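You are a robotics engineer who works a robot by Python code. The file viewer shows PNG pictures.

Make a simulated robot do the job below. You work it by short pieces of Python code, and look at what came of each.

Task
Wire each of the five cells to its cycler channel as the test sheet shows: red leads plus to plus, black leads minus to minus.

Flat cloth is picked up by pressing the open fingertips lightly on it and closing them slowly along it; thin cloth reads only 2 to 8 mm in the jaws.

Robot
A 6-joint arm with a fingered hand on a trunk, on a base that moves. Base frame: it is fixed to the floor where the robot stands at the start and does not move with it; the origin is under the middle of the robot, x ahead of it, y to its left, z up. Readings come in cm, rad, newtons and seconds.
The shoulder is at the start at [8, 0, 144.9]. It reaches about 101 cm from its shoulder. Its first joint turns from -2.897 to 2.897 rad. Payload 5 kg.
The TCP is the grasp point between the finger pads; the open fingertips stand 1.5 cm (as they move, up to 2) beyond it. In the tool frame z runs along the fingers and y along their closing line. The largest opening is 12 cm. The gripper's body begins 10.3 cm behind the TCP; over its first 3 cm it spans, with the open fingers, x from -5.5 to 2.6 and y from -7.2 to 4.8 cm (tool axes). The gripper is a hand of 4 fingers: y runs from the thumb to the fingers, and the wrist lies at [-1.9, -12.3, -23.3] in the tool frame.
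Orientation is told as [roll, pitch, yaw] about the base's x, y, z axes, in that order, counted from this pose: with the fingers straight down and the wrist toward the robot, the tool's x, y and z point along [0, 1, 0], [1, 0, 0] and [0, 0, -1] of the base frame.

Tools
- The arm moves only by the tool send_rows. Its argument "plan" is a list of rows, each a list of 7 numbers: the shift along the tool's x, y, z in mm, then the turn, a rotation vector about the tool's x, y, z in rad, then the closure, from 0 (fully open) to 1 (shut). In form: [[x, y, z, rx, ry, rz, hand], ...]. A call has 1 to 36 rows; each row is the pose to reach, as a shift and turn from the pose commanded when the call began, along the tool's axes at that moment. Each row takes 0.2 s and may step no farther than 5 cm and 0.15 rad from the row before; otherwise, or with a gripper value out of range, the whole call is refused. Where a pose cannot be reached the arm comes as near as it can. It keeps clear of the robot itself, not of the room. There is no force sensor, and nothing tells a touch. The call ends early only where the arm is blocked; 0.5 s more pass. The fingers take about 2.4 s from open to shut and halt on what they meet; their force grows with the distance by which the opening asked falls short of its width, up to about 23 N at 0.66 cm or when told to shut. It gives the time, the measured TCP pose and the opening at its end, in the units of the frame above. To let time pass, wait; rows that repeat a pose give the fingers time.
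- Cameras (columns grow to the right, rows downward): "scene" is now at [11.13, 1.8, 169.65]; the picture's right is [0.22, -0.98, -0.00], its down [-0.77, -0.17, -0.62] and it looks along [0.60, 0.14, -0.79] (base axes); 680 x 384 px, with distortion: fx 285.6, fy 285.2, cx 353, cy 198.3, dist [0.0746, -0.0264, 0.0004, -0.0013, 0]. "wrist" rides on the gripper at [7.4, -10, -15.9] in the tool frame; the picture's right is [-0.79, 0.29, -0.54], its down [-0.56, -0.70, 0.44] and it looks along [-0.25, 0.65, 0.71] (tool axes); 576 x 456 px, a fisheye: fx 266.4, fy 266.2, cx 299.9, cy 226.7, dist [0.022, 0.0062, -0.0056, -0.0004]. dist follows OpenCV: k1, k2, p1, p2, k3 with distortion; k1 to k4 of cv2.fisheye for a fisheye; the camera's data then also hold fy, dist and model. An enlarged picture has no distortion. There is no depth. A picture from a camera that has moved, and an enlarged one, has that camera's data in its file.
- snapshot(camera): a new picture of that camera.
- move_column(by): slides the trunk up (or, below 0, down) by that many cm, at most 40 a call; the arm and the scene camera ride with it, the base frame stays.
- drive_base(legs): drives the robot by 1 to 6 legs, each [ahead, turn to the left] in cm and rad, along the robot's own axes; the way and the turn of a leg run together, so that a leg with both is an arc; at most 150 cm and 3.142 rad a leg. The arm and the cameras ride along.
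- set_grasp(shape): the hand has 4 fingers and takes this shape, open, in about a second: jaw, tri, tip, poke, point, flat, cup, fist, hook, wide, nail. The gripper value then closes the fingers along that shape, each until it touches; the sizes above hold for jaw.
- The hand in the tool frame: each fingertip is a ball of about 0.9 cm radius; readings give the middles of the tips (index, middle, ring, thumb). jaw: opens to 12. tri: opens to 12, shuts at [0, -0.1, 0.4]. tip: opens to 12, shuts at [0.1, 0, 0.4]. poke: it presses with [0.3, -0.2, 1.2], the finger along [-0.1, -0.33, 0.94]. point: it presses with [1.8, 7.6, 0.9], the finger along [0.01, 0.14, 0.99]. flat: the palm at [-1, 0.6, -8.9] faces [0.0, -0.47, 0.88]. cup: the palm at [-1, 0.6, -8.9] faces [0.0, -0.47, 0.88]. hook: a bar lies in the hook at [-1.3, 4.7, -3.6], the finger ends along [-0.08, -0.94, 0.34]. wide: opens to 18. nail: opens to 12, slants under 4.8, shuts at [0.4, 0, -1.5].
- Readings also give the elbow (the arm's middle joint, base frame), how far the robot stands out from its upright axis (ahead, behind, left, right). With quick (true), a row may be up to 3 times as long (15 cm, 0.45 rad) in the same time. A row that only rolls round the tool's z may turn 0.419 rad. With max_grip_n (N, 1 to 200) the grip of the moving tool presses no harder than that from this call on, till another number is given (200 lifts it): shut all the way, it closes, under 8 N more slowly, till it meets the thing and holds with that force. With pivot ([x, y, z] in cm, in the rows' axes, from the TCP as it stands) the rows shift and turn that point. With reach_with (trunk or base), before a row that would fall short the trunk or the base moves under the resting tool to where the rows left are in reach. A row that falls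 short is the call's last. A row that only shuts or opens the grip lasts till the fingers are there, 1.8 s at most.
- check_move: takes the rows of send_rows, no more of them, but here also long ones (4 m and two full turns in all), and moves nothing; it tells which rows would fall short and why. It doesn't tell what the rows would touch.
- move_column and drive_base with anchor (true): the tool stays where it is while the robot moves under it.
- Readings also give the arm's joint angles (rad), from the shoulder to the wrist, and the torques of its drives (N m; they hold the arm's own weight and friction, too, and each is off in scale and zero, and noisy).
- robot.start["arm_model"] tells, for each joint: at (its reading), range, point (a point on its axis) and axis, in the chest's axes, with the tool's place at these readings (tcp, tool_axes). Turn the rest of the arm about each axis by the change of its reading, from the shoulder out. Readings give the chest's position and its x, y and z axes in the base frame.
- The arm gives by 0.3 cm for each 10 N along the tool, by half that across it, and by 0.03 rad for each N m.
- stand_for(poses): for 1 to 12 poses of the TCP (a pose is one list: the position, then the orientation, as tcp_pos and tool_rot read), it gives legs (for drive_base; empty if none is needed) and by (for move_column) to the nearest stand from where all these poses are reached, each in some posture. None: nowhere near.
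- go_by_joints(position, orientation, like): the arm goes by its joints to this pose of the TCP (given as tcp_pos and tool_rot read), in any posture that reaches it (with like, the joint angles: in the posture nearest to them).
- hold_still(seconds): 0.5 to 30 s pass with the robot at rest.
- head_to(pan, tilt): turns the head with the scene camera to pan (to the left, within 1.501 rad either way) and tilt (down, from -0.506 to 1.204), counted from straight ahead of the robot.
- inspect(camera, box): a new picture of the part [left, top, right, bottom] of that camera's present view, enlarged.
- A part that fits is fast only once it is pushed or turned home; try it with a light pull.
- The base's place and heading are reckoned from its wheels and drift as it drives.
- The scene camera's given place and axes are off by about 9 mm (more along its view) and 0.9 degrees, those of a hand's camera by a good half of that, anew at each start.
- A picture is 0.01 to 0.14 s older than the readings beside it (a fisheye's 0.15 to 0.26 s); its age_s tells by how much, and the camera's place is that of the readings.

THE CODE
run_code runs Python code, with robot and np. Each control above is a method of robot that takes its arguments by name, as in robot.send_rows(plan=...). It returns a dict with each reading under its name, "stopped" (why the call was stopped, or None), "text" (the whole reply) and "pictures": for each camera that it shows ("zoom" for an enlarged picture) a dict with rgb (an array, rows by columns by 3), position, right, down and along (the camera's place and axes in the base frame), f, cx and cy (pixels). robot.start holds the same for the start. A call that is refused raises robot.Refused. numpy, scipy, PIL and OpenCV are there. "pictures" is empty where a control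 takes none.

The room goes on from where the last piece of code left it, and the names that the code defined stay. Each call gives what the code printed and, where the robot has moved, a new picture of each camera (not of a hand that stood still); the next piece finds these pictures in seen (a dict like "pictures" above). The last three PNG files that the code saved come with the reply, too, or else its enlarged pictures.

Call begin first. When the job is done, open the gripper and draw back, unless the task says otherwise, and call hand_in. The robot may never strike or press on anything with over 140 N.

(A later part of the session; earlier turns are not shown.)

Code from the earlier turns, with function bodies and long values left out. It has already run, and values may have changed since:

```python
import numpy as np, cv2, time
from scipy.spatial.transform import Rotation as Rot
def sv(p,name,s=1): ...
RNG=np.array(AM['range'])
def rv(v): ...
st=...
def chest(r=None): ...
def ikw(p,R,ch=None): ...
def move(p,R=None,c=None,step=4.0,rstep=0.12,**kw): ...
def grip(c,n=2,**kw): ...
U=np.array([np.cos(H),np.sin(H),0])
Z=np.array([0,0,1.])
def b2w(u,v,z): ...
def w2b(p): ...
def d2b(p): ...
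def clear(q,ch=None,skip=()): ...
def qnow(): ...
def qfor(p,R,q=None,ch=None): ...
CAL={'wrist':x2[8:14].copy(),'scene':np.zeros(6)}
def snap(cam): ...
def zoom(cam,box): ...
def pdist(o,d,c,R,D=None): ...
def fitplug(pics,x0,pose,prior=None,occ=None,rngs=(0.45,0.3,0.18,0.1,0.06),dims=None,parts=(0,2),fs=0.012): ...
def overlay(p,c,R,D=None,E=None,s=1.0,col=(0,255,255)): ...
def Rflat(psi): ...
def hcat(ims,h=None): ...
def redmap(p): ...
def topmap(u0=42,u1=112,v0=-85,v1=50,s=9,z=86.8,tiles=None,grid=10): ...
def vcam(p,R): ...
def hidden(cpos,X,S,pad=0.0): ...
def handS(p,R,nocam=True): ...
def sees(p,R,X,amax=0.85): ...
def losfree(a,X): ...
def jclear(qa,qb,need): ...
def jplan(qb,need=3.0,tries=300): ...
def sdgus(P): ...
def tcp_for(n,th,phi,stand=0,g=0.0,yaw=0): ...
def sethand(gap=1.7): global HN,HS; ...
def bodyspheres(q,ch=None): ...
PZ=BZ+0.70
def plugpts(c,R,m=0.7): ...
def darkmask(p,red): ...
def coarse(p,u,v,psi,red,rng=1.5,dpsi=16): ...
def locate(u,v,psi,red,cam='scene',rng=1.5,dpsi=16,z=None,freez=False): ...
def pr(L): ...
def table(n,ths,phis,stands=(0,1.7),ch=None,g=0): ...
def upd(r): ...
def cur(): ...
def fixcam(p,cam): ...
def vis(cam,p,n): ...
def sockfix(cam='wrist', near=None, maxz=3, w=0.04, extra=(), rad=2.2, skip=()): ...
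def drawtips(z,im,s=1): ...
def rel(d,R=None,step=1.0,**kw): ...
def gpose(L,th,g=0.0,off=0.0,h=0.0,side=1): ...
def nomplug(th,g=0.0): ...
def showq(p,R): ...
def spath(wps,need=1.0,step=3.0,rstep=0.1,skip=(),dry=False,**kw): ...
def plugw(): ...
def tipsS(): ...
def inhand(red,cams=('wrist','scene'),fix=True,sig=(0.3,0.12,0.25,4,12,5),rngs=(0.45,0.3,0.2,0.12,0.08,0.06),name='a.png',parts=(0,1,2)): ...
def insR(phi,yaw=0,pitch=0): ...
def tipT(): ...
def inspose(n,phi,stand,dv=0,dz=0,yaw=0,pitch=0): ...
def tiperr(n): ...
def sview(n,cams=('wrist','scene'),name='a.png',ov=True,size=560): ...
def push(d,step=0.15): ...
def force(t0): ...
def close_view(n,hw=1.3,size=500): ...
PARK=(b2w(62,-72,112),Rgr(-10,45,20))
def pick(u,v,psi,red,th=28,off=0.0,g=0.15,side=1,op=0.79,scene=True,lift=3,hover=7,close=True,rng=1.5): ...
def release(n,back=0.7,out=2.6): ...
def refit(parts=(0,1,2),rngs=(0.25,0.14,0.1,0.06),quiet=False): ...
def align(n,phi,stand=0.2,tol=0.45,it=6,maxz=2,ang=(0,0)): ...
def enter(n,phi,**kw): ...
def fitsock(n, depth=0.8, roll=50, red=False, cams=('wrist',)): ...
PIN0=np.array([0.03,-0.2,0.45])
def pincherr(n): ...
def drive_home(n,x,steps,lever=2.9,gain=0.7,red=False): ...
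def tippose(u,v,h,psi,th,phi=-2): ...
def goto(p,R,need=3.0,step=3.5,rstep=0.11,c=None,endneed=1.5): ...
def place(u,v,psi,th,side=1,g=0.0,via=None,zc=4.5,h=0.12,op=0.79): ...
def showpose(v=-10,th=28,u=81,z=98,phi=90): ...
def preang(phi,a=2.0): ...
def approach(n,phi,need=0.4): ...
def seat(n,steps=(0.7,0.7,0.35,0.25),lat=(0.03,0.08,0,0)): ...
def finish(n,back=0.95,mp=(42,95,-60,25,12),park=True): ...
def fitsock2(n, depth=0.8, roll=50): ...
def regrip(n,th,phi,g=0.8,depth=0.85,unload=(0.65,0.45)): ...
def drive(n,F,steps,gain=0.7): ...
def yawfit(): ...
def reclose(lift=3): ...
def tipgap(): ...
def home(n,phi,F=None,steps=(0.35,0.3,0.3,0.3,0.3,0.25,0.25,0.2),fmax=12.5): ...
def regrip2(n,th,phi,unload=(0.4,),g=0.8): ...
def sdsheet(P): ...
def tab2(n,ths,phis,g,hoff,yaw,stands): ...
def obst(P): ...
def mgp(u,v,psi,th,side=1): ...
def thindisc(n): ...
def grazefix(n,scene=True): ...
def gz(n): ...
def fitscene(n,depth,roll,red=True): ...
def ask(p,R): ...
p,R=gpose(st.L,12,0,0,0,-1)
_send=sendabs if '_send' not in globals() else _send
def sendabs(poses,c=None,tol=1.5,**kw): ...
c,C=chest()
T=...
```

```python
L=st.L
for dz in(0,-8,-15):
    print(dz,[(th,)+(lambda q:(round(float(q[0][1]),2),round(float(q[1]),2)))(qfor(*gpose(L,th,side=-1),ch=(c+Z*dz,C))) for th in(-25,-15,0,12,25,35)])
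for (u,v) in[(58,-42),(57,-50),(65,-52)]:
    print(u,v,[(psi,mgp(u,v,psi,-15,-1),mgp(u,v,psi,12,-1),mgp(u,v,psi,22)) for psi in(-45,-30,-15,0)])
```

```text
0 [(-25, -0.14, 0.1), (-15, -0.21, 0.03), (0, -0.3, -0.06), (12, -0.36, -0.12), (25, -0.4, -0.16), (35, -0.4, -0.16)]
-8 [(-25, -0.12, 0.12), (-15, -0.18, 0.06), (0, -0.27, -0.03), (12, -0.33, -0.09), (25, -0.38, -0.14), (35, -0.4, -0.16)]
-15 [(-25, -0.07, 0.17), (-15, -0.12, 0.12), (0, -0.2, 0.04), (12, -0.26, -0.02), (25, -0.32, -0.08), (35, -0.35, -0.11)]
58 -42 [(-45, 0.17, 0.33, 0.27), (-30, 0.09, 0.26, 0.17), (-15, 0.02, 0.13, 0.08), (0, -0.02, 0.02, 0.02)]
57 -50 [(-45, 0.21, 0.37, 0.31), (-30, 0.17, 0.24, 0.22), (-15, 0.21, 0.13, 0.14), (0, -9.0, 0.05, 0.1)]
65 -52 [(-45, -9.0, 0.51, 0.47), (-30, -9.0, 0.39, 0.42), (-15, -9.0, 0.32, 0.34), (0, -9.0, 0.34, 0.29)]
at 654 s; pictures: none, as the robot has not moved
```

```python
import inspect as _ins
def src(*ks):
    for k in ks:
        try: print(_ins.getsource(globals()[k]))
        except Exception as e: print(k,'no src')
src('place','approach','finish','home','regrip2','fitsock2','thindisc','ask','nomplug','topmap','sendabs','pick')
print(PIN0,PARK if not isinstance(PARK,tuple) else w2b(PARK[0]),CAL)
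```

```text
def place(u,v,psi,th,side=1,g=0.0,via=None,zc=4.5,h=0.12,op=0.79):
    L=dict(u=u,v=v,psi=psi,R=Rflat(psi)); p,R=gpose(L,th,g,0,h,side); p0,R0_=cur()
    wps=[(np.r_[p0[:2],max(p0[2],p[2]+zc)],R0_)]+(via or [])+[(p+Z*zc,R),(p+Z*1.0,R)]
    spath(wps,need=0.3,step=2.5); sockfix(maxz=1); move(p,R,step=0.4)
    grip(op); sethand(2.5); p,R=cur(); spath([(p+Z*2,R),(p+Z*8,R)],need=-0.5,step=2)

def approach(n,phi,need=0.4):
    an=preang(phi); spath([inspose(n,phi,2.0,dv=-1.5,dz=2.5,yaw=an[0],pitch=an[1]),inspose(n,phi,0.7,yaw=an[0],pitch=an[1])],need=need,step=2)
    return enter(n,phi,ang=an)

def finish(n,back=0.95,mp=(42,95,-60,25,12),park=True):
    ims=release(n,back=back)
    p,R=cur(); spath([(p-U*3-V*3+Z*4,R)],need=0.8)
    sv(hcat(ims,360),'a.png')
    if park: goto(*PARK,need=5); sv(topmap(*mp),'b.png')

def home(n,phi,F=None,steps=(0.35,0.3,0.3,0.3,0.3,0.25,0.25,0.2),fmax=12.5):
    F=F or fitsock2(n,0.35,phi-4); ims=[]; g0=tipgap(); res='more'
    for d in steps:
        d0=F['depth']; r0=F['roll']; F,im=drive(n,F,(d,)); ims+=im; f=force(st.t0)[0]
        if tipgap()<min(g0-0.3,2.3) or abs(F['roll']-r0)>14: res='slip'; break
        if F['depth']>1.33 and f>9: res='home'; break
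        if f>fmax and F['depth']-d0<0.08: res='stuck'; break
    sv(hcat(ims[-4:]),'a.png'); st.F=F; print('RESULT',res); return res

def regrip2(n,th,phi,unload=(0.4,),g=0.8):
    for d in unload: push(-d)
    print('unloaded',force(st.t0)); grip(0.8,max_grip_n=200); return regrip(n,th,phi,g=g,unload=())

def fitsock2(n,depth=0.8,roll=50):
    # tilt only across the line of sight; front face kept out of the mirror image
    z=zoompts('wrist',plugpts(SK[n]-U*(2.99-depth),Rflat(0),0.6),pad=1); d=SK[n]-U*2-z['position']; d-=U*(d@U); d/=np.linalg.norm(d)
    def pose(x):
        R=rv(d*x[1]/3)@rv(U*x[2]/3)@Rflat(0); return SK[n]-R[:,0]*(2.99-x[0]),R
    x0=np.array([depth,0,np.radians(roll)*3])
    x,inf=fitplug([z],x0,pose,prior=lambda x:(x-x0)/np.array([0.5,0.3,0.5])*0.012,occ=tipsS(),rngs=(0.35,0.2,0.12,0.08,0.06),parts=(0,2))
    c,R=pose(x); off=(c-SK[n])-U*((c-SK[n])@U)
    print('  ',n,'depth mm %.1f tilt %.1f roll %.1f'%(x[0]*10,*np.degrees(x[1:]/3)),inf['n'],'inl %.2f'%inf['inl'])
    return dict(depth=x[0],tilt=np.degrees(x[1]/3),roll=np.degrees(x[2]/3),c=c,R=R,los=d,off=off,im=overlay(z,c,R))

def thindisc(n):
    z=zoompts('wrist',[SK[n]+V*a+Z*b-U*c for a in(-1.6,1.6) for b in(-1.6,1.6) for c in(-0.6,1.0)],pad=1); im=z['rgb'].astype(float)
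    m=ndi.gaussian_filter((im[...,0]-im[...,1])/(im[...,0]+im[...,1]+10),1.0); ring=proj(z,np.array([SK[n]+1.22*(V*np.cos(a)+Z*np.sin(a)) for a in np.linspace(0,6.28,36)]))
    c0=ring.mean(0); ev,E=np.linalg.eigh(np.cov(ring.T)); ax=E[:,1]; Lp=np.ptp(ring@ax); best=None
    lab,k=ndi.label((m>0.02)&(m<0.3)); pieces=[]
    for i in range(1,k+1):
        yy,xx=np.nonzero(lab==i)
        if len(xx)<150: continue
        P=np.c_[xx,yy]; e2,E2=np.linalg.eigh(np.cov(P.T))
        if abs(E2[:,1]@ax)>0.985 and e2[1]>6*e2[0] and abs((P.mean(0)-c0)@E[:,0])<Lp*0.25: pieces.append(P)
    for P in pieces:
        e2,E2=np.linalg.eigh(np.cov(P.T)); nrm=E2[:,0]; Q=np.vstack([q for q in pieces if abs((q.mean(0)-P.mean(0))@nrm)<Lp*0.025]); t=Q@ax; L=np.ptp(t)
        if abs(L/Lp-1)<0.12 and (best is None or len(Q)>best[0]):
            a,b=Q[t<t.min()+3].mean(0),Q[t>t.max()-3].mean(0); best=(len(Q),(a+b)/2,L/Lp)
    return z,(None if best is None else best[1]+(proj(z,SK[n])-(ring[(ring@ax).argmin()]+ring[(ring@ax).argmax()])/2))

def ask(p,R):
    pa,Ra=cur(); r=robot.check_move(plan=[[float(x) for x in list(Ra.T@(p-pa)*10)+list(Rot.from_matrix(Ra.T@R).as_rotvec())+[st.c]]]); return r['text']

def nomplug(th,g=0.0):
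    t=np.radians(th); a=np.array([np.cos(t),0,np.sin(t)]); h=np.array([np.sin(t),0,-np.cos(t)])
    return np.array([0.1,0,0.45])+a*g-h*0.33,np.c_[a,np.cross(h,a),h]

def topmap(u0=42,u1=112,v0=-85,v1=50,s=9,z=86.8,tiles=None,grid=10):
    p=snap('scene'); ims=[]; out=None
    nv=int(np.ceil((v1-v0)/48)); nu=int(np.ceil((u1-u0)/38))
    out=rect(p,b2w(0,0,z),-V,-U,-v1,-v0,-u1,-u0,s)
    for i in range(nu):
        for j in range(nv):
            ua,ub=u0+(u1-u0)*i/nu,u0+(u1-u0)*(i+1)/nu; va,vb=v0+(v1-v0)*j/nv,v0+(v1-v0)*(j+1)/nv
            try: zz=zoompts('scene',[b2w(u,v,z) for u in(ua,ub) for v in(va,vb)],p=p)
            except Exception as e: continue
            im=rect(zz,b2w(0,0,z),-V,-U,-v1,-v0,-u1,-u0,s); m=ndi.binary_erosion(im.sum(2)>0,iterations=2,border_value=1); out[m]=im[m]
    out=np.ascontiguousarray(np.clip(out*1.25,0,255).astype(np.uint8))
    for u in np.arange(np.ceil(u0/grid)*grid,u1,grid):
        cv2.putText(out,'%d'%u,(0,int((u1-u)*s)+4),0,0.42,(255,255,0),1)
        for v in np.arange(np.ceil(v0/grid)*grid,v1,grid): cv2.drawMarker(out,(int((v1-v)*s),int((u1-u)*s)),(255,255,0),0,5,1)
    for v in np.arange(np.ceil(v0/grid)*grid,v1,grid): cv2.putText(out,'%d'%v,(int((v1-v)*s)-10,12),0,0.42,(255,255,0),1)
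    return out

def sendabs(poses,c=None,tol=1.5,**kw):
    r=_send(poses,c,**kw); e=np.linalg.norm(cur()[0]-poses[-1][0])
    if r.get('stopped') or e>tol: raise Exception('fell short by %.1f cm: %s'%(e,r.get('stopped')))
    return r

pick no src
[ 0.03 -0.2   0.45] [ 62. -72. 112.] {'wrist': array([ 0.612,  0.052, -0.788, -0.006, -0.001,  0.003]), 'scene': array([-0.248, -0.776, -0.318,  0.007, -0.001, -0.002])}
at 654 s; pictures: none, as the robot has not moved
```

```python
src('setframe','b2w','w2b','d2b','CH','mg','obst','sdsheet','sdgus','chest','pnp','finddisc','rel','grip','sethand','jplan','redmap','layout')
print(st.r['text'])
sv(snap('scene'),'a.png',2)
```

```text
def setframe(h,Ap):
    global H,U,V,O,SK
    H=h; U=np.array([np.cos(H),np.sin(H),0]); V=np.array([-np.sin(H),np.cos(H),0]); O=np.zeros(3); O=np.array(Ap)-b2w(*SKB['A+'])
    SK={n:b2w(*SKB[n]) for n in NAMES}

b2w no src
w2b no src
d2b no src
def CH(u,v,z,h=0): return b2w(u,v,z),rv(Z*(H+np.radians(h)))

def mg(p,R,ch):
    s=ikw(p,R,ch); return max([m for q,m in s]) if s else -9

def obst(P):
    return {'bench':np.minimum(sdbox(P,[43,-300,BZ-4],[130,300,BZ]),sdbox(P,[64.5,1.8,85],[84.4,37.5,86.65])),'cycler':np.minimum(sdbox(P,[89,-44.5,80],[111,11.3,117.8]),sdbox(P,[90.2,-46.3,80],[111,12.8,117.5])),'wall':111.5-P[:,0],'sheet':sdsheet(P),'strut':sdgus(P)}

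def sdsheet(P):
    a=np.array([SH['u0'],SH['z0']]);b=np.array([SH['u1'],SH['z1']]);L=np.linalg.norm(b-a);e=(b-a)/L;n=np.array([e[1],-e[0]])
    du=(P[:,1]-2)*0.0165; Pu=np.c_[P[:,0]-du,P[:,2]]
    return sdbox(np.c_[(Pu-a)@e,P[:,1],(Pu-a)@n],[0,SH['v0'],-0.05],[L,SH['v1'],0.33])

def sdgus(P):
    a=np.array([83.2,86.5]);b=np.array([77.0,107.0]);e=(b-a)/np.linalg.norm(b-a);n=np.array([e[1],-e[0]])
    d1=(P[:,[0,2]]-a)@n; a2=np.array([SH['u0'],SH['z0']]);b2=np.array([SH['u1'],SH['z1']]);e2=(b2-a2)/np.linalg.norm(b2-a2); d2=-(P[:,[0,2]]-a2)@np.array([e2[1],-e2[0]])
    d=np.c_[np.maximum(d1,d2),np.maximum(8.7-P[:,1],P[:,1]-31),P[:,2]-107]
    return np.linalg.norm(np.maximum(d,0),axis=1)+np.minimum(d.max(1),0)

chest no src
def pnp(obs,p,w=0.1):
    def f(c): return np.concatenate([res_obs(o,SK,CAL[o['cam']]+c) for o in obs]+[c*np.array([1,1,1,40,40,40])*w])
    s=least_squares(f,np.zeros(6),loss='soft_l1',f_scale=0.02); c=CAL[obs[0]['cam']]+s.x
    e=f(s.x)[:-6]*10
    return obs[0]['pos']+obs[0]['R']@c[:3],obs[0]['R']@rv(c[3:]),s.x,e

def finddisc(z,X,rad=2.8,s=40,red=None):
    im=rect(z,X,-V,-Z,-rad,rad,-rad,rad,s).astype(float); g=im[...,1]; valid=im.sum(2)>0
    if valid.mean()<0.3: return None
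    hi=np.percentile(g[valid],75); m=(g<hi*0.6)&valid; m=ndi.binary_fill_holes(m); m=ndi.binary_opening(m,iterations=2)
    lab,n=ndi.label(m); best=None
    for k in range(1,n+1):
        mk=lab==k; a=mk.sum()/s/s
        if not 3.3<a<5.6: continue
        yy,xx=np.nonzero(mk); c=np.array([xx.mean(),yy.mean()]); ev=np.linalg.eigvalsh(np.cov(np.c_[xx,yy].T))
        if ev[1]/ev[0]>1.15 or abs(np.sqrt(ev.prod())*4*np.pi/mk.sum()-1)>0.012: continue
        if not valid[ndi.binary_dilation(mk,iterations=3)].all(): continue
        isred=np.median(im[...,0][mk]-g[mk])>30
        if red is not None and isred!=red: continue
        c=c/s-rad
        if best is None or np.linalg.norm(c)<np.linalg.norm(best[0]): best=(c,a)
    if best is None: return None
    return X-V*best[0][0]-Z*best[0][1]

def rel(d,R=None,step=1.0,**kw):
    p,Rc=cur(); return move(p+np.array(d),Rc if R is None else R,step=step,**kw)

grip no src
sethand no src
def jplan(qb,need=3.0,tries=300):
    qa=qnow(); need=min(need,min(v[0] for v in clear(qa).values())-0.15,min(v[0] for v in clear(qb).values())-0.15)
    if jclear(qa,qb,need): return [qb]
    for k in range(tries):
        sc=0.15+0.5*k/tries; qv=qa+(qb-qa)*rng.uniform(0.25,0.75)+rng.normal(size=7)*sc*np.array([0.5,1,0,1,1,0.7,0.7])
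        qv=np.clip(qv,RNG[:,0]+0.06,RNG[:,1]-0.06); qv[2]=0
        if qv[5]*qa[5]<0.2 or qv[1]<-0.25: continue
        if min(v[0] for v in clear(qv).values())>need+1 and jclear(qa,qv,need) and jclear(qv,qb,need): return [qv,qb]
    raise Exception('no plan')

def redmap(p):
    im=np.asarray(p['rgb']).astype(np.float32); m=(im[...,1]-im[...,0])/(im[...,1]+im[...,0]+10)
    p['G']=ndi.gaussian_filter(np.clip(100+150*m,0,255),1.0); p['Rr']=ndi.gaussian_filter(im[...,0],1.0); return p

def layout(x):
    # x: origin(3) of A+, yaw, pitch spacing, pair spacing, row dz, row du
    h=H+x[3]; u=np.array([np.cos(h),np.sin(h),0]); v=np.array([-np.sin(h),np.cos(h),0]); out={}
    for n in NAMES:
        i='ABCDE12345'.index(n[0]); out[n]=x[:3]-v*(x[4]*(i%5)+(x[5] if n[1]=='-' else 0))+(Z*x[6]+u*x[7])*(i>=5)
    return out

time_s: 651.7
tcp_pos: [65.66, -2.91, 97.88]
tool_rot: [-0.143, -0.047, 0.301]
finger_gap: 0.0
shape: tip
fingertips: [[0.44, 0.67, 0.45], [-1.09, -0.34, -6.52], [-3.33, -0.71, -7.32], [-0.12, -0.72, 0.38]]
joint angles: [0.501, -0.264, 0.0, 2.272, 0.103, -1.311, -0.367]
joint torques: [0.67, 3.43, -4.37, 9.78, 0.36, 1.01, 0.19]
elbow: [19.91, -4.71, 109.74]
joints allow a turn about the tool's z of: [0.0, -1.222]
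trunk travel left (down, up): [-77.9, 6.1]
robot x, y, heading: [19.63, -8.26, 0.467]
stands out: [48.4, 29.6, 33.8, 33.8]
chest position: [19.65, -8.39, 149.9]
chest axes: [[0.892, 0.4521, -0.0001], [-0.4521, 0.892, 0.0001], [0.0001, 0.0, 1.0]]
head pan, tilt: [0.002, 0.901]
at 656 s; pictures: a.png
```

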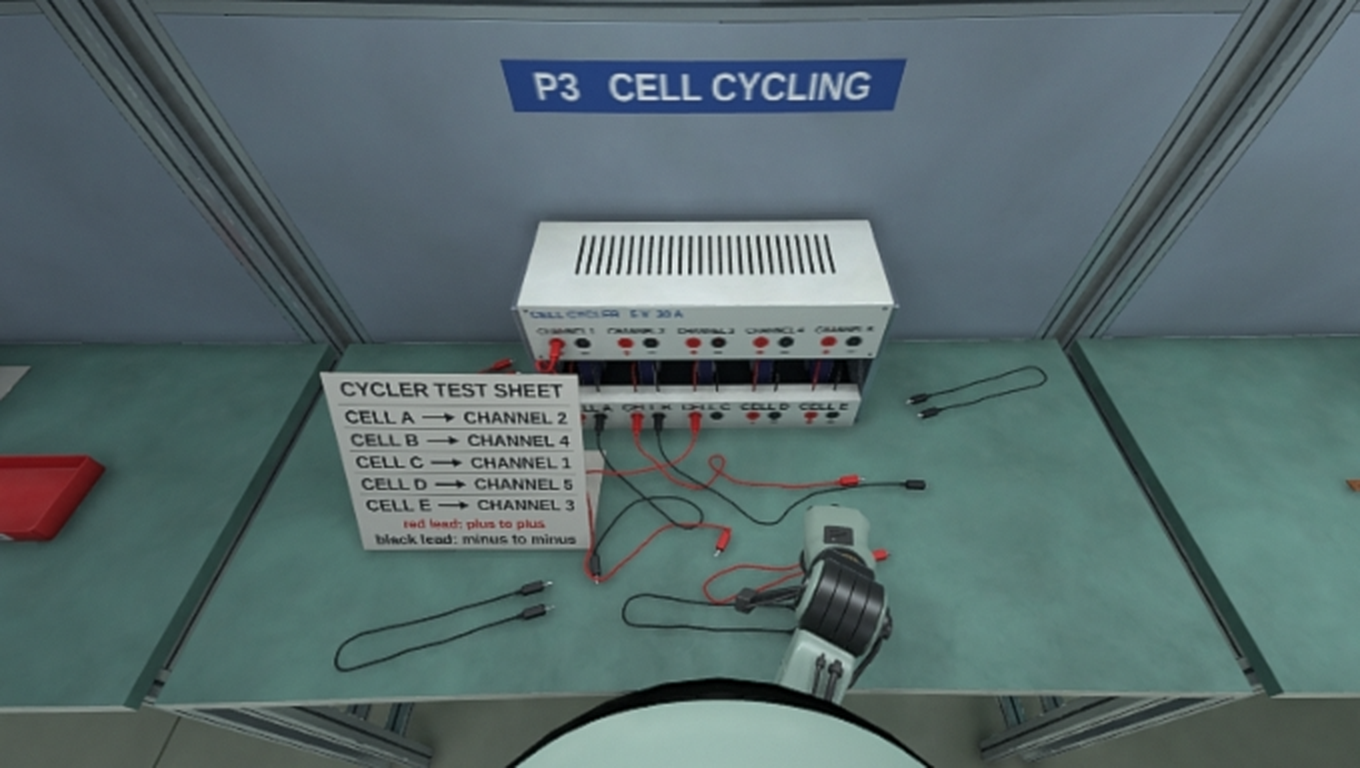

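```python
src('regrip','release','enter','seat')
for th in(-30,-25,-20,-15):
    for (u,v,psi) in[(55,-31.1,-94),(58,-42,-40),(57,-50,-35),(60,-46,-20),(57,-44,-20),(57,-48,0)]:
        p,R=gpose(dict(u=u,v=v,psi=psi,R=Rflat(psi)),th,0,0,0,-1); q,m=qfor(p,R)
        print(th,(u,v,psi),'%.2f'%m,None if q is None else min(clear(q,skip=('tips',)).values()),'A',mgp(u,v,psi,28))
```

```text
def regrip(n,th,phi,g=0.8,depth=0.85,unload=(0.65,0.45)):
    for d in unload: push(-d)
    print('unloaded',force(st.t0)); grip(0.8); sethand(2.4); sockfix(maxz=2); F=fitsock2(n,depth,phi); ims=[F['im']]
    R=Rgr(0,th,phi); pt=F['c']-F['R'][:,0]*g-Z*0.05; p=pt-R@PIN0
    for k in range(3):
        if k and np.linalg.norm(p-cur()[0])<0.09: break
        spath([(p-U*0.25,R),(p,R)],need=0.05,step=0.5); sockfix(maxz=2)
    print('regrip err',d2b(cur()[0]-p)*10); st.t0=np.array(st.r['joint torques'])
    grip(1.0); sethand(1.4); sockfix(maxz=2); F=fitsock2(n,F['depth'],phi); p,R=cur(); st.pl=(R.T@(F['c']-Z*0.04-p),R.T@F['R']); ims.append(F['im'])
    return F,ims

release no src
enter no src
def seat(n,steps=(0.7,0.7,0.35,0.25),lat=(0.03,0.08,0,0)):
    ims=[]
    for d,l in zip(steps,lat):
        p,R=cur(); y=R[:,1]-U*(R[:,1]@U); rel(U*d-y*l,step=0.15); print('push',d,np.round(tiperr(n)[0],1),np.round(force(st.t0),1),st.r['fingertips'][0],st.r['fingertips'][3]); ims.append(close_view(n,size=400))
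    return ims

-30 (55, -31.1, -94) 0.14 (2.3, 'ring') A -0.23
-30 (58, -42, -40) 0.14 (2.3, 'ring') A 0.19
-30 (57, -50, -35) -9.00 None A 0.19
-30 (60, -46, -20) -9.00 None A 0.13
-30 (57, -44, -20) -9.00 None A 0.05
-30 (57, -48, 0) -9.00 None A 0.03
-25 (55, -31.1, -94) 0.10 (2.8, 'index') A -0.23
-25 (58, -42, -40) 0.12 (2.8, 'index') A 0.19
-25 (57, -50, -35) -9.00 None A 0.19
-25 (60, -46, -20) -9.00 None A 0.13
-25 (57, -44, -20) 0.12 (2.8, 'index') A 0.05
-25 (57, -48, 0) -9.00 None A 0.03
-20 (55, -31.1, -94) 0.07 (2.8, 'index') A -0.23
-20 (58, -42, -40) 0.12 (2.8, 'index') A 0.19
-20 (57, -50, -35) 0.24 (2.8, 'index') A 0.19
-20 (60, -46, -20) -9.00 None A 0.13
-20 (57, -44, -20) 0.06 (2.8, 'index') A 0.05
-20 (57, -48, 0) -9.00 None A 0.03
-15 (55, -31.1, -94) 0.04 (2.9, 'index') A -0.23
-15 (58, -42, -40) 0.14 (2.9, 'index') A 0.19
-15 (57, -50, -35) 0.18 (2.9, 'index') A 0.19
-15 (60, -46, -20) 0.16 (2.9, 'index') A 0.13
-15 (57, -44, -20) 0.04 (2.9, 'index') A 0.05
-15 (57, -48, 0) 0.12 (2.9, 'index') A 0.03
at 656 s; pictures: none, as the robot has not moved
```

```python
pick(55,-31.1,-94,False,th=-25,g=0,off=0.25,side=-1,h=-0.05,scene=False)
```

```text
margin 0.11 {'bench': (2.8, 'ring'), 'cycler': (28.8, 'index'), 'wall': (51.3, 'index'), 'sheet': (33.7, 'index'), 'strut': (40.5, 'index')}
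plug u 55.04 v -30.38 psi -90.2 dz 0.00 sc 0.44 [38] inl 0.54
plug u 54.94 v -31.03 psi -94.5 dz -0.00 sc 0.25 [67] inl 0.82
press [-2.9 -1.1  1.6]
at bench, err mm [-2.102 -0.352  0.702]
gap 1.09 1.29 [0.18, 1.31, 0.48] [-0.05, -1.65, 0.27]
at 667 s; pictures: scene, wrist, a.png
```

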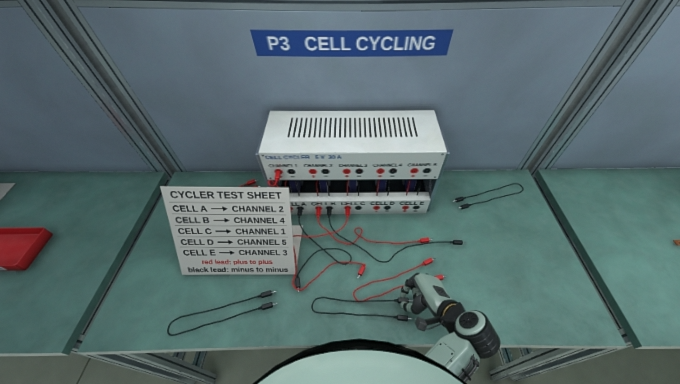

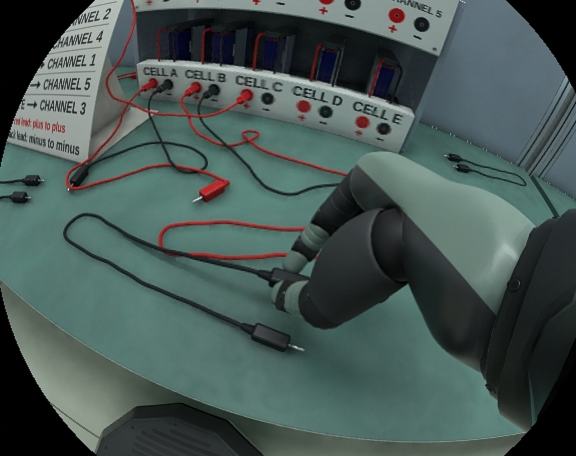

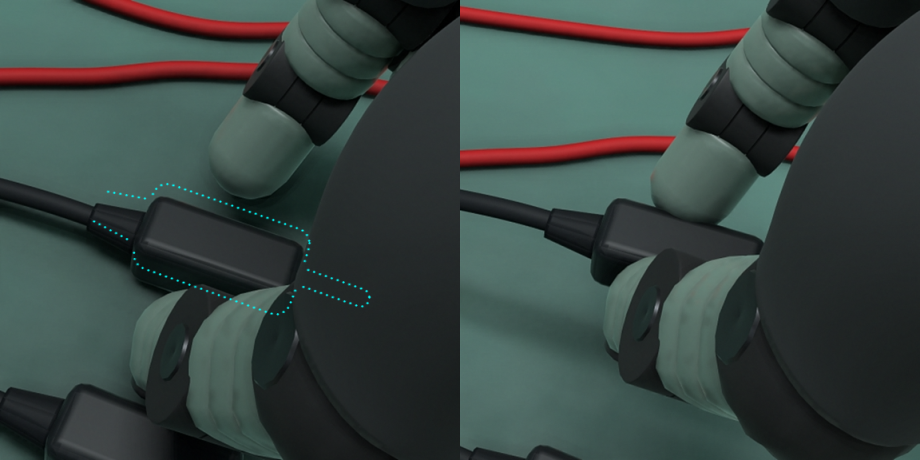

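```python
print(mgp(57,-42,-40,28), mgp(57,-42,-40,-25,-1), mgp(57,-42,-35,-25,-1))
place(57,-42,-37,-25,side=-1)
goto(*PARK,need=4); sv(topmap(42,95,-75,25,11),'b.png')
```

```text
0.17 0.1 0.08
Traceback (most recent call last):
  File "code120", line 2, in <module>
    place(57,-42,-37,-25,side=-1)
    ~~~~~^^^^^^^^^^^^^^^^^^^^^^^^
  File "code64", line 5, in place
    spath(wps,need=0.3,step=2.5); sockfix(maxz=1); move(p,R,step=0.4)
    ~~~~~^^^^^^^^^^^^^^^^^^^^^^^
Exception: path not reachable (np.float64(-0.04080806060926356), np.float64(0.0964927836545959))
at 667 s; pictures: none, as the robot has not moved
```

```python
def gp(u,v,psi,th,side,h=0,g=0): return gpose(dict(u=u,v=v,psi=psi,R=Rflat(psi)),th,g,0,h,side)
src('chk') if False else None
for th in(-25,-15,-5):
  for h in(2,4.5):
    print(th,h,[ '%.2f'%qfor(*gp(u,v,psi,th,-1,h))[1] for u,v,psi in[(55,-31,-94),(56,-35,-94),(56,-35,-80),(57,-39,-80),(57,-42,-70),(57,-42,-55),(57,-42,-40),(58,-44,-40)]])
print(qnow(), qfor(*gp(57,-42,-37,-25,-1,4.5)))
```

```text
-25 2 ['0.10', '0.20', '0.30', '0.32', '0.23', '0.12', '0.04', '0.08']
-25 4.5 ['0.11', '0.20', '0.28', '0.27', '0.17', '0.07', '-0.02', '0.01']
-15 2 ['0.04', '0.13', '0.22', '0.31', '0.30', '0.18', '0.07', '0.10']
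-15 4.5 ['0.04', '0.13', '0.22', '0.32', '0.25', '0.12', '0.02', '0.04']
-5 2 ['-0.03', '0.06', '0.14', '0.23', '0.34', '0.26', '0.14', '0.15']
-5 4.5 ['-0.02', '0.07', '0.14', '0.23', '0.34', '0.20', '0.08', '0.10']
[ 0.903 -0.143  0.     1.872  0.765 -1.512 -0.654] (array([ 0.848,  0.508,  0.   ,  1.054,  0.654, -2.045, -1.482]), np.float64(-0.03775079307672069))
at 667 s; pictures: none, as the robot has not moved
```

```python
print(mgp(57.5,-43,-40,28))
place(57.5,-43,-40,-18,side=-1,zc=2.5,via=[gp(56.5,-39,-75,-22,-1,3)])
goto(*PARK,need=4); sv(topmap(42,95,-75,25,11),'b.png')
```

```text
0.18
Traceback (most recent call last):
  File "code122", line 2, in <module>
    place(57.5,-43,-40,-18,side=-1,zc=2.5,via=[gp(56.5,-39,-75,-22,-1,3)])
    ~~~~~^^^^^^^^^^^^^^^^^^^^^^^^^^^^^^^^^^^^^^^^^^^^^^^^^^^^^^^^^^^^^^^^^
  File "code64", line 6, in place
    grip(op); sethand(2.5); p,R=cur(); spath([(p+Z*2,R),(p+Z*8,R)],need=-0.5,step=2)
                                       ~~~~~^^^^^^^^^^^^^^^^^^^^^^^^^^^^^^^^^^^^^^^^
Exception: path not reachable (np.float64(-0.06390334047729151), np.float64(0.07724482419027079))
at 673 s; pictures: scene, wrist, 1813_zoom.png
```

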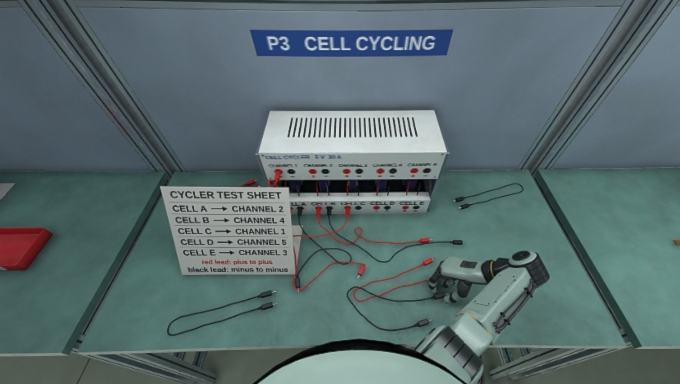

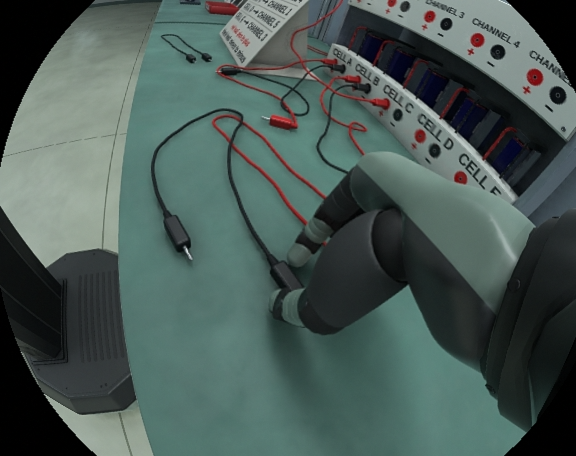

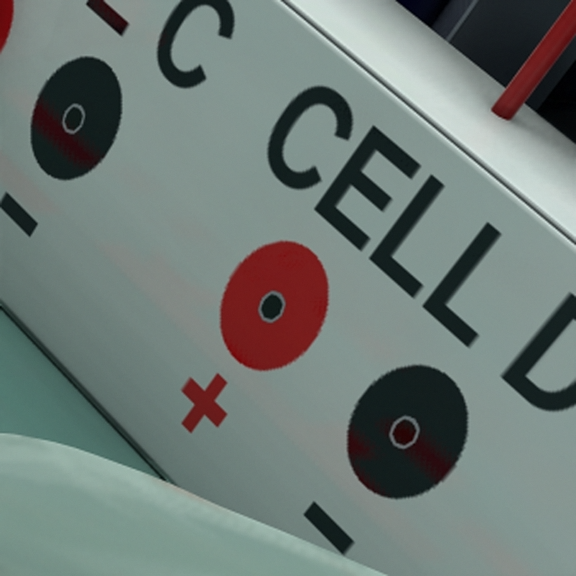

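```python
p,R=cur(); spath([(p+Z*2.6,R),gp(57.5,-43,-60,-10,-1,7)],need=-0.5,step=2)
goto(*PARK,need=4); sv(topmap(42,95,-75,25,11),'b.png')
```

```text
at 681 s; pictures: scene, wrist, b.png
```

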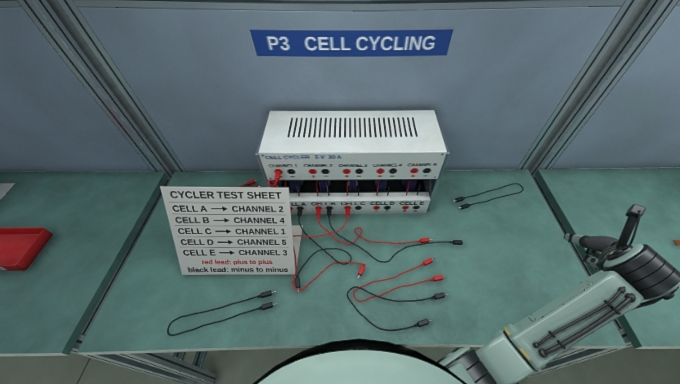

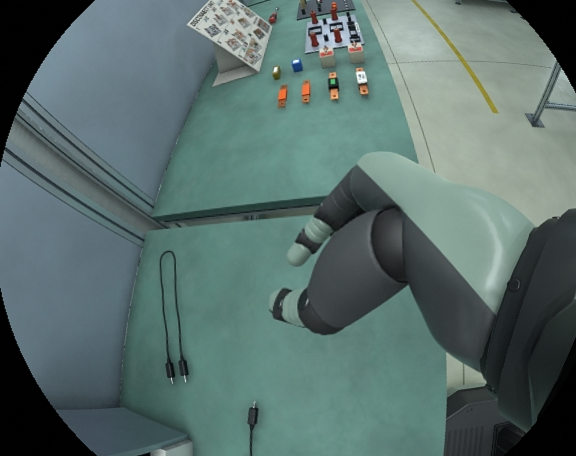

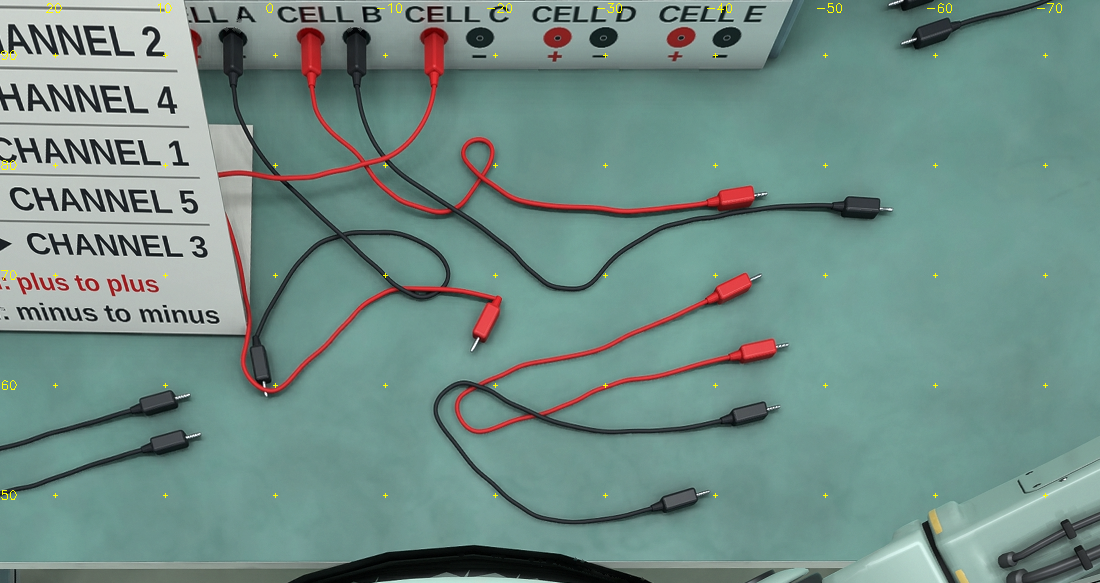

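```python
print(RNG)
c0,C0=chest()
for dz in(6,0,-12,-24):
  ch=(c0+Z*dz,C0)
  for th in(20,28,36):
    s=''
    for (u,v) in[(57.5,-43),(50,-37),(57,-55),(68,-42),(76,-53),(65,-60),(60,-20),(58,10)]:
        ok=[psi for psi in range(-120,1,5) if qfor(*gp(u,v,psi,th,1),ch=ch)[1]>0.04]
        s+='%s %4s|'%((u,v),min(ok) if ok else None)
    print(dz,th,s)
for psi in(-45,-60,-77,-90):
    print(psi,[(np.round(q,2).tolist(),round(float(m),2)) for q,m in ikw(*gp(57.5,-43,psi,28,1))][:3])
```

```text
[[-2.862  2.862]
 [-0.24   2.164]
 [ 0.     0.   ]
 [ 0.035  2.566]
 [-2.862  2.862]
 [-2.007  2.007]
 [-3.002  3.002]]
6 20 (57.5, -43) -120|(50, -37)  -75|(57, -55)  -95|(68, -42)  -75|(76, -53)  -35|(65, -60)  -60|(60, -20)  -50|(58, 10)  -45|
6 28 (57.5, -43) -110|(50, -37)  -80|(57, -55)  -90|(68, -42)  -70|(76, -53)  -40|(65, -60)  -65|(60, -20) -120|(58, 10)  -40|
6 36 (57.5, -43) -105|(50, -37)  -70|(57, -55)  -80|(68, -42)  -65|(76, -53)  -40|(65, -60)  -65|(60, -20) -100|(58, 10)  -30|
0 20 (57.5, -43)  -70|(50, -37)  -60|(57, -55) -105|(68, -42)  -85|(76, -53)  -50|(65, -60)  -75|(60, -20)  -30|(58, 10) -120|
0 28 (57.5, -43)  -75|(50, -37)  -65|(57, -55) -100|(68, -42)  -80|(76, -53)  -55|(65, -60)  -80|(60, -20)  -35|(58, 10)   -5|
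0 36 (57.5, -43)  -80|(50, -37)  -65|(57, -55)  -90|(68, -42)  -75|(76, -53)  -55|(65, -60)  -80|(60, -20)  -40|(58, 10)  -10|
-12 20 (57.5, -43)  -45|(50, -37)  -35|(57, -55)  -60|(68, -42)  -45|(76, -53)  -75|(65, -60) -100|(60, -20)  -10|(58, 10) None|
-12 28 (57.5, -43)  -50|(50, -37)  -45|(57, -55)  -70|(68, -42)  -55|(76, -53)  -75|(65, -60) -100|(60, -20)  -15|(58, 10) None|
-12 36 (57.5, -43)  -60|(50, -37) None|(57, -55)  -75|(68, -42)  -60|(76, -53)  -75|(65, -60)  -95|(60, -20)  -20|(58, 10) None|
-24 20 (57.5, -43)  -20|(50, -37) None|(57, -55)  -40|(68, -42)  -20|(76, -53)  -50|(65, -60)  -50|(60, -20) None|(58, 10) None|
-24 28 (57.5, -43)  -30|(50, -37) None|(57, -55)  -50|(68, -42)  -35|(76, -53)  -55|(65, -60)  -60|(60, -20) None|(58, 10) None|
-24 36 (57.5, -43)  -45|(50, -37) None|(57, -55)  -60|(68, -42)  -45|(76, -53)  -65|(65, -60)  -70|(60, -20)   -5|(58, 10) None|
-45 [([0.22, -0.02, 0.0, 1.64, 2.32, 1.62, -0.9], 0.22), ([0.22, -0.02, 0.0, 1.64, -0.82, -1.62, 2.25], 0.22)]
-60 [([0.21, 0.1, 0.0, 1.5, 2.34, 1.8, -0.69], 0.21), ([0.21, 0.1, 0.0, 1.5, -0.8, -1.8, 2.45], 0.21)]
-77 [([0.23, 0.24, 0.0, 1.32, 2.41, 1.96, -0.45], 0.05), ([0.23, 0.24, 0.0, 1.32, -0.73, -1.96, 2.69], 0.05)]
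-90 [([0.26, 0.34, 0.0, 1.16, 2.5, 2.05, -0.26], -0.04), ([0.26, 0.34, 0.0, 1.16, -0.64, -2.05, 2.89], -0.04)]
at 681 s; pictures: none, as the robot has not moved
```

```python
for dz in(5.5,3):
  ch=(c0+Z*dz,C0)
  for (u,v) in[(57.5,-43),(50,-37),(68.7,-41.5),(63,-44),(55,-31)]:
    print(dz,(u,v),[ '%d:%.2f'%(psi,qfor(*gp(u,v,psi,28,1),ch=ch)[1]) for psi in(-50,-60,-70,-80,-90,-100)])
ch=(c0+Z*5.5,C0)
for h in(0,3,7): print(h,qfor(*gp(57.5,-43,-77,28,1,h),ch=ch),qfor(*gp(57.5,-43,-77,28,1,h)))
```

```text
5.5 (57.5, -43) ['-50:0.28', '-60:0.32', '-70:0.23', '-80:0.15', '-90:-0.00', '-100:-0.12']
5.5 (50, -37) ['-50:0.07', '-60:0.15', '-70:0.12', '-80:0.04', '-90:-0.02', '-100:-0.13']
5.5 (68.7, -41.5) ['-50:0.44', '-60:0.27', '-70:0.08', '-80:-9.00', '-90:-9.00', '-100:-9.00']
5.5 (63, -44) ['-50:0.43', '-60:0.36', '-70:0.23', '-80:0.07', '-90:-0.13', '-100:-9.00']
5.5 (55, -31) ['-50:0.20', '-60:0.11', '-70:0.04', '-80:-0.04', '-90:-0.10', '-100:-0.08']
3 (57.5, -43) ['-50:0.27', '-60:0.27', '-70:0.17', '-80:0.10', '-90:0.04', '-100:-0.11']
3 (50, -37) ['-50:0.06', '-60:0.14', '-70:0.06', '-80:-0.02', '-90:-0.09', '-100:-0.14']
3 (68.7, -41.5) ['-50:0.39', '-60:0.31', '-70:0.17', '-80:-0.05', '-90:-9.00', '-100:-9.00']
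3 (63, -44) ['-50:0.41', '-60:0.30', '-70:0.22', '-80:0.13', '-90:-0.04', '-100:-0.02']
3 (55, -31) ['-50:0.15', '-60:0.06', '-70:-0.02', '-80:-0.09', '-90:-0.14', '-100:-0.16']
0 (array([ 0.229,  0.272,  0.   ,  1.106, -0.691, -1.825,  2.81 ]), np.float64(0.18163944743814242)) (array([ 0.229,  0.238,  0.   ,  1.32 , -0.73 , -1.962,  2.687]), np.float64(0.045614692544376556))
3 (array([ 0.229,  0.249,  0.   ,  1.229, -0.71 , -1.902,  2.743]), np.float64(0.1048350101790374)) (array([ 0.229,  0.231,  0.   ,  1.417, -0.758, -2.028,  2.62 ]), np.float64(-0.021034611309433515))
7 (array([ 0.229,  0.233,  0.   ,  1.37 , -0.743, -1.995,  2.654]), np.float64(0.011744394465319719)) (array([ 0.229,  0.233,  0.   ,  1.531, -0.802, -2.111,  2.527]), np.float64(-0.10367002787158075))
at 681 s; pictures: none, as the robot has not moved
```

```python
def trunk(z):
    d=z-chest()[0][2]
    if abs(d)>0.4: upd(robot.move_column(by=float(d)))
    print('trunk',chest()[0][2])
def pick(u,v,psi,red,th=28,off=0.0,g=0.5,side=1,op=0.79,scene=True,lift=3,hover=7,hpsi=0,close=True,rng=1.5,h=-0.2,fn=18,need=3.5):
    if abs(st.c-op)>0.005: grip(op)
    sethand(12*(1-op))
    if scene: L=locate(u,v,psi,red,rng=rng); pr(L)
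    else: L=dict(u=u,v=v,psi=psi,R=Rflat(psi))
    ims=[L['im']] if scene else []
    p,R=gpose(L,th,g,off,side=side); q,m=qfor(p,R); cl=clear(q,skip=('tips',)); print('margin %.2f'%m,cl)
    if m<0.04 or min(v[0] for v in cl.values())<0.3: raise Exception('bad pick pose')
    goto(p+Z*hover,rv(Z*np.radians(hpsi))@R,need=need); spath([(p+Z*2.4,R)],step=1.6,need=0.5)
    sockfix(maxz=2)
    L2=locate(L['u'],L['v'],L['psi'],red,cam='wrist',rng=0.8 if scene else 1.5,dpsi=8 if scene else 16); pr(L2)
    if sum(L2['n'])>35 and L2['inl']>0.6: L=L2
    move(*gpose(L,th,g,off,0.55,side),step=1.0); sockfix(maxz=2)
    L2=locate(L['u'],L['v'],L['psi'],red,cam='wrist',rng=0.5,dpsi=4); pr(L2)
    if sum(L2['n'])>35 and L2['inl']>0.6: L=L2
    t0=np.array(st.r['joint torques']); p,R=gpose(L,th,g,off,h,side); move(p,R,step=0.3); print('press',np.round(force(t0),1)); z=zoom('wrist',[240,220,345,325]); print('at bench, err mm',d2b(cur()[0]-p)*10)
    ims.append(overlay(z,b2w(L['u'],L['v'],PZ),L['R'])); st.L=L; st.L['red']=red; st.pk=(th,g,side,fn,lift)
    if close: ims.append(pclose())
    sv(hcat(ims,460),'a.png')
def pclose():
    th,g,side,fn,lift=st.pk
    r=grip(1.0,max_grip_n=fn); sethand(1.4); rel(Z*lift,step=0.8); print('gap',r['finger_gap'],st.r['finger_gap'],st.r['fingertips'][0],st.r['fingertips'][3])
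    c,Rp=nomplug(th,g); st.pl=(c+np.array([-0.07,-0.2,0]),Rp)
    if side==-1: st.pl=(st.pl[0]*[-1,1,1],np.diag([-1,1,1])@Rp@np.diag([1,-1,1]))
    return (yawfit(),st.yim)[1] if side==1 else zoom('wrist',[240,220,345,325])['rgb']
trunk(155.4)
pick(57.5,-43,-77,False,hpsi=15)
```

```text
trunk 155.47
plug u 57.30 v -42.96 psi -76.3 dz -0.00 sc 0.88 [90] inl 0.75
margin 0.18 {'bench': (2.5, 'ring'), 'cycler': (17.7, 'wrist'), 'wall': (40.2, 'wrist'), 'sheet': (23.6, 'wrist'), 'strut': (30.3, 'wrist')}
plug u 57.39 v -42.90 psi -76.3 dz -0.00 sc 0.39 [55] inl 0.88
plug u 57.53 v -42.94 psi -76.8 dz -0.00 sc 0.56 [73] inl 0.73
press [ 0.3  1.8 -3.1]
at bench, err mm [0.486 0.325 1.615]
gap 0.75 0.66 [0.26, 1.29, 0.53] [-0.03, -1.47, 0.42]
yaw in pinch -4.7 score 74 c [ 0.335 -0.32   1.01 ]
at 692 s; pictures: scene, wrist, a.png
```

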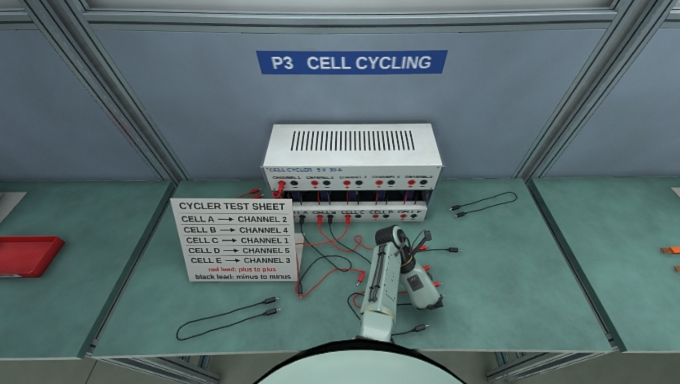

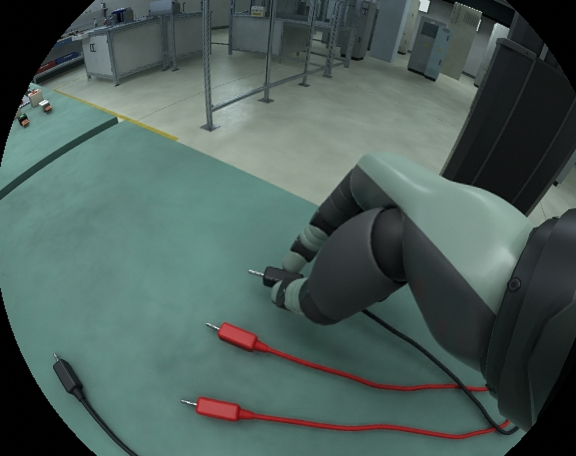

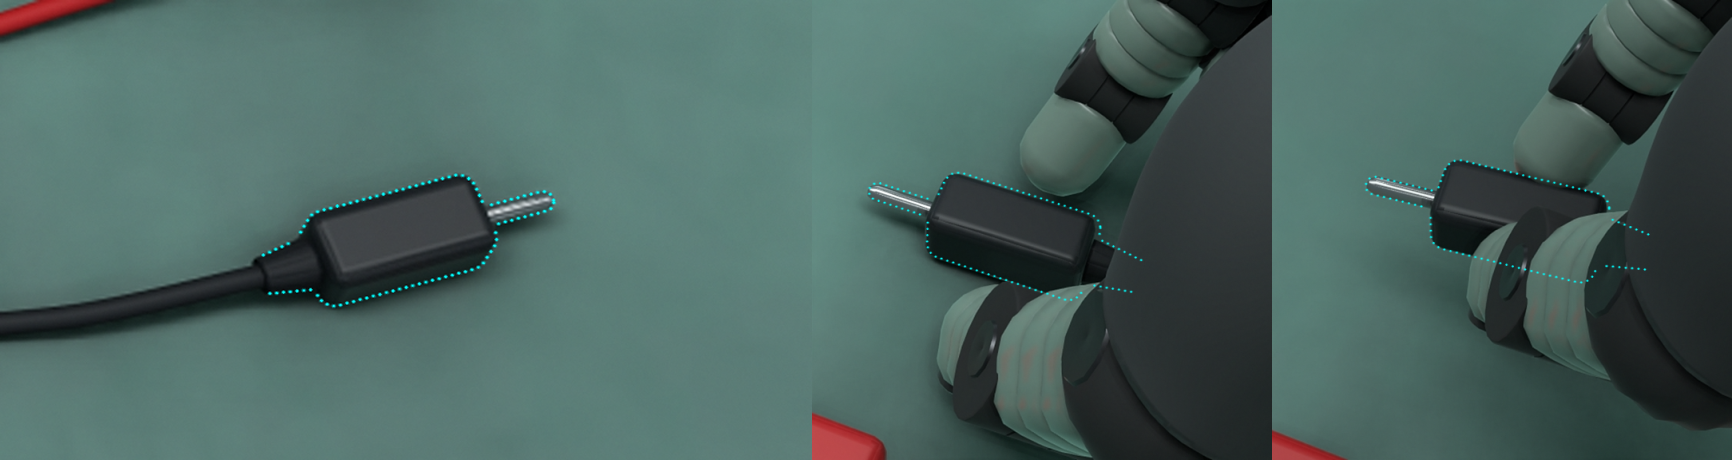

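```python
tab2('C-',(28,),(44,48,52,56),0.5,0.33,-4,(-1.4,0.3))
spath([gp(60,-41,-50,28,1,6),gp(68,-34,-10,28,1,10),showpose(-22.5)],dry=True)
```

```text
C- g 0.5 yaw -4 (-1.4, 0.3) (44, 48, 52, 56)
 28   1.6 cyc cam  0.62|  1.6 cyc cam  0.63|  1.4 ben ring 0.64|  1.1 ben ring 0.65|
29 (np.float64(0.13092162985211675), np.float64(0.1394432475504206)) {'bench': (3.6, 'tips', 0), 'cycler': (6.9, 'tips', 28), 'wall': (29.4, 'tips', 28), 'sheet': (22.2, 'wrist', 7), 'strut': (28.5, 'wrist', 6)}
at 692 s; pictures: none, as the robot has not moved
```

```python
spath([gp(60,-41,-50,28,1,6),gp(68,-34,-10,28,1,10),showpose(-22.5)])
inhand(False,sig=(0.3,0.15,0.3,4,12,8),name='b.png'); print(tipgap())
```

```text
fix [(5, [0.6, -0.2, -0.1], 0.01), (5, [2.3, 0.3, -1.3], 0.03)]
inhand c [ 0.314 -0.216  1.137] th 27.7 yaw -0.1 roll 1.5 tip [ 2.961 -0.221  2.527] [69, 92] inl 0.83
2.74
at 698 s; pictures: scene, wrist, b.png
```

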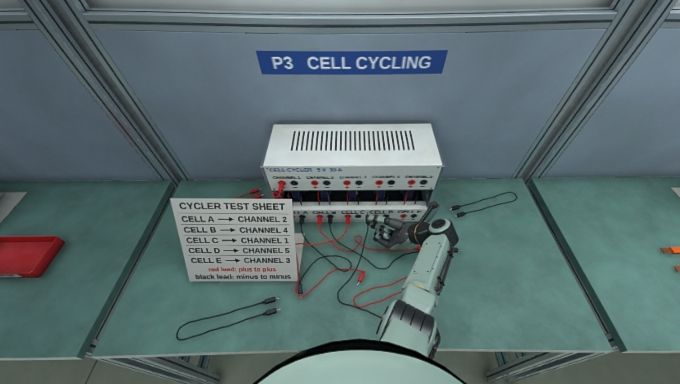

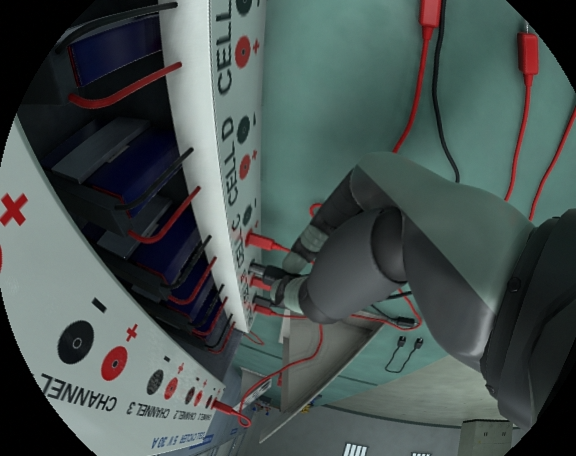

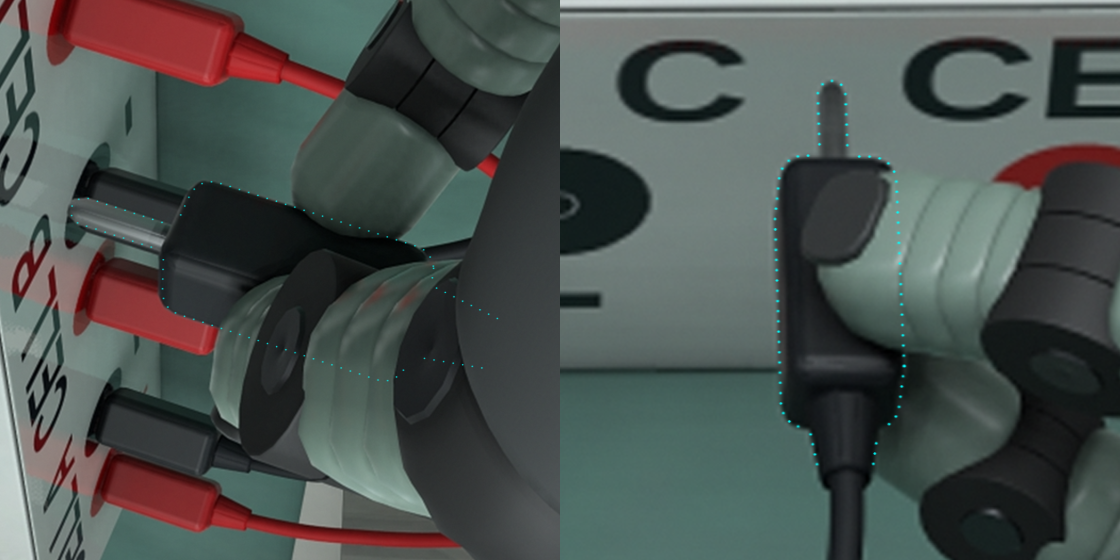

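```python
approach('C-',50); print(tipgap())
```

```text
refit x mm [ 0.52 -0.24  0.04] tip shift [ 0.44 -0.2   0.28] [68] inl 0.84
  tip err mm [-8.21 -0.13  0.06] ang [-1. -2.] C-D+D- rms 0.01
  refit x mm [ 0.11  0.06 -0.02] tip shift [0.11 0.03 0.02] [71] inl 0.92
  tip err mm [-2.19 -1.07 -0.27] ang [-1.5 -1.5] D+D-E+E- rms 0.01
  tip err mm [-3.22 -0.13  0.56] ang [-1.4 -1.5] C-D+D- rms 0.01
  tip err mm [-2.6  -0.17 -0.01] ang [-1.5 -1.5] D+D-E+E- rms 0.01
  refit x mm [-0.62  0.2   0.02] tip shift [-0.52  0.23 -0.33] [41] inl 0.95
entered [ 3.317 -0.255  0.472] [-1.549 -1.653] F [1.888 0.403 2.075]
2.74
at 706 s; pictures: scene, wrist, a.png
```

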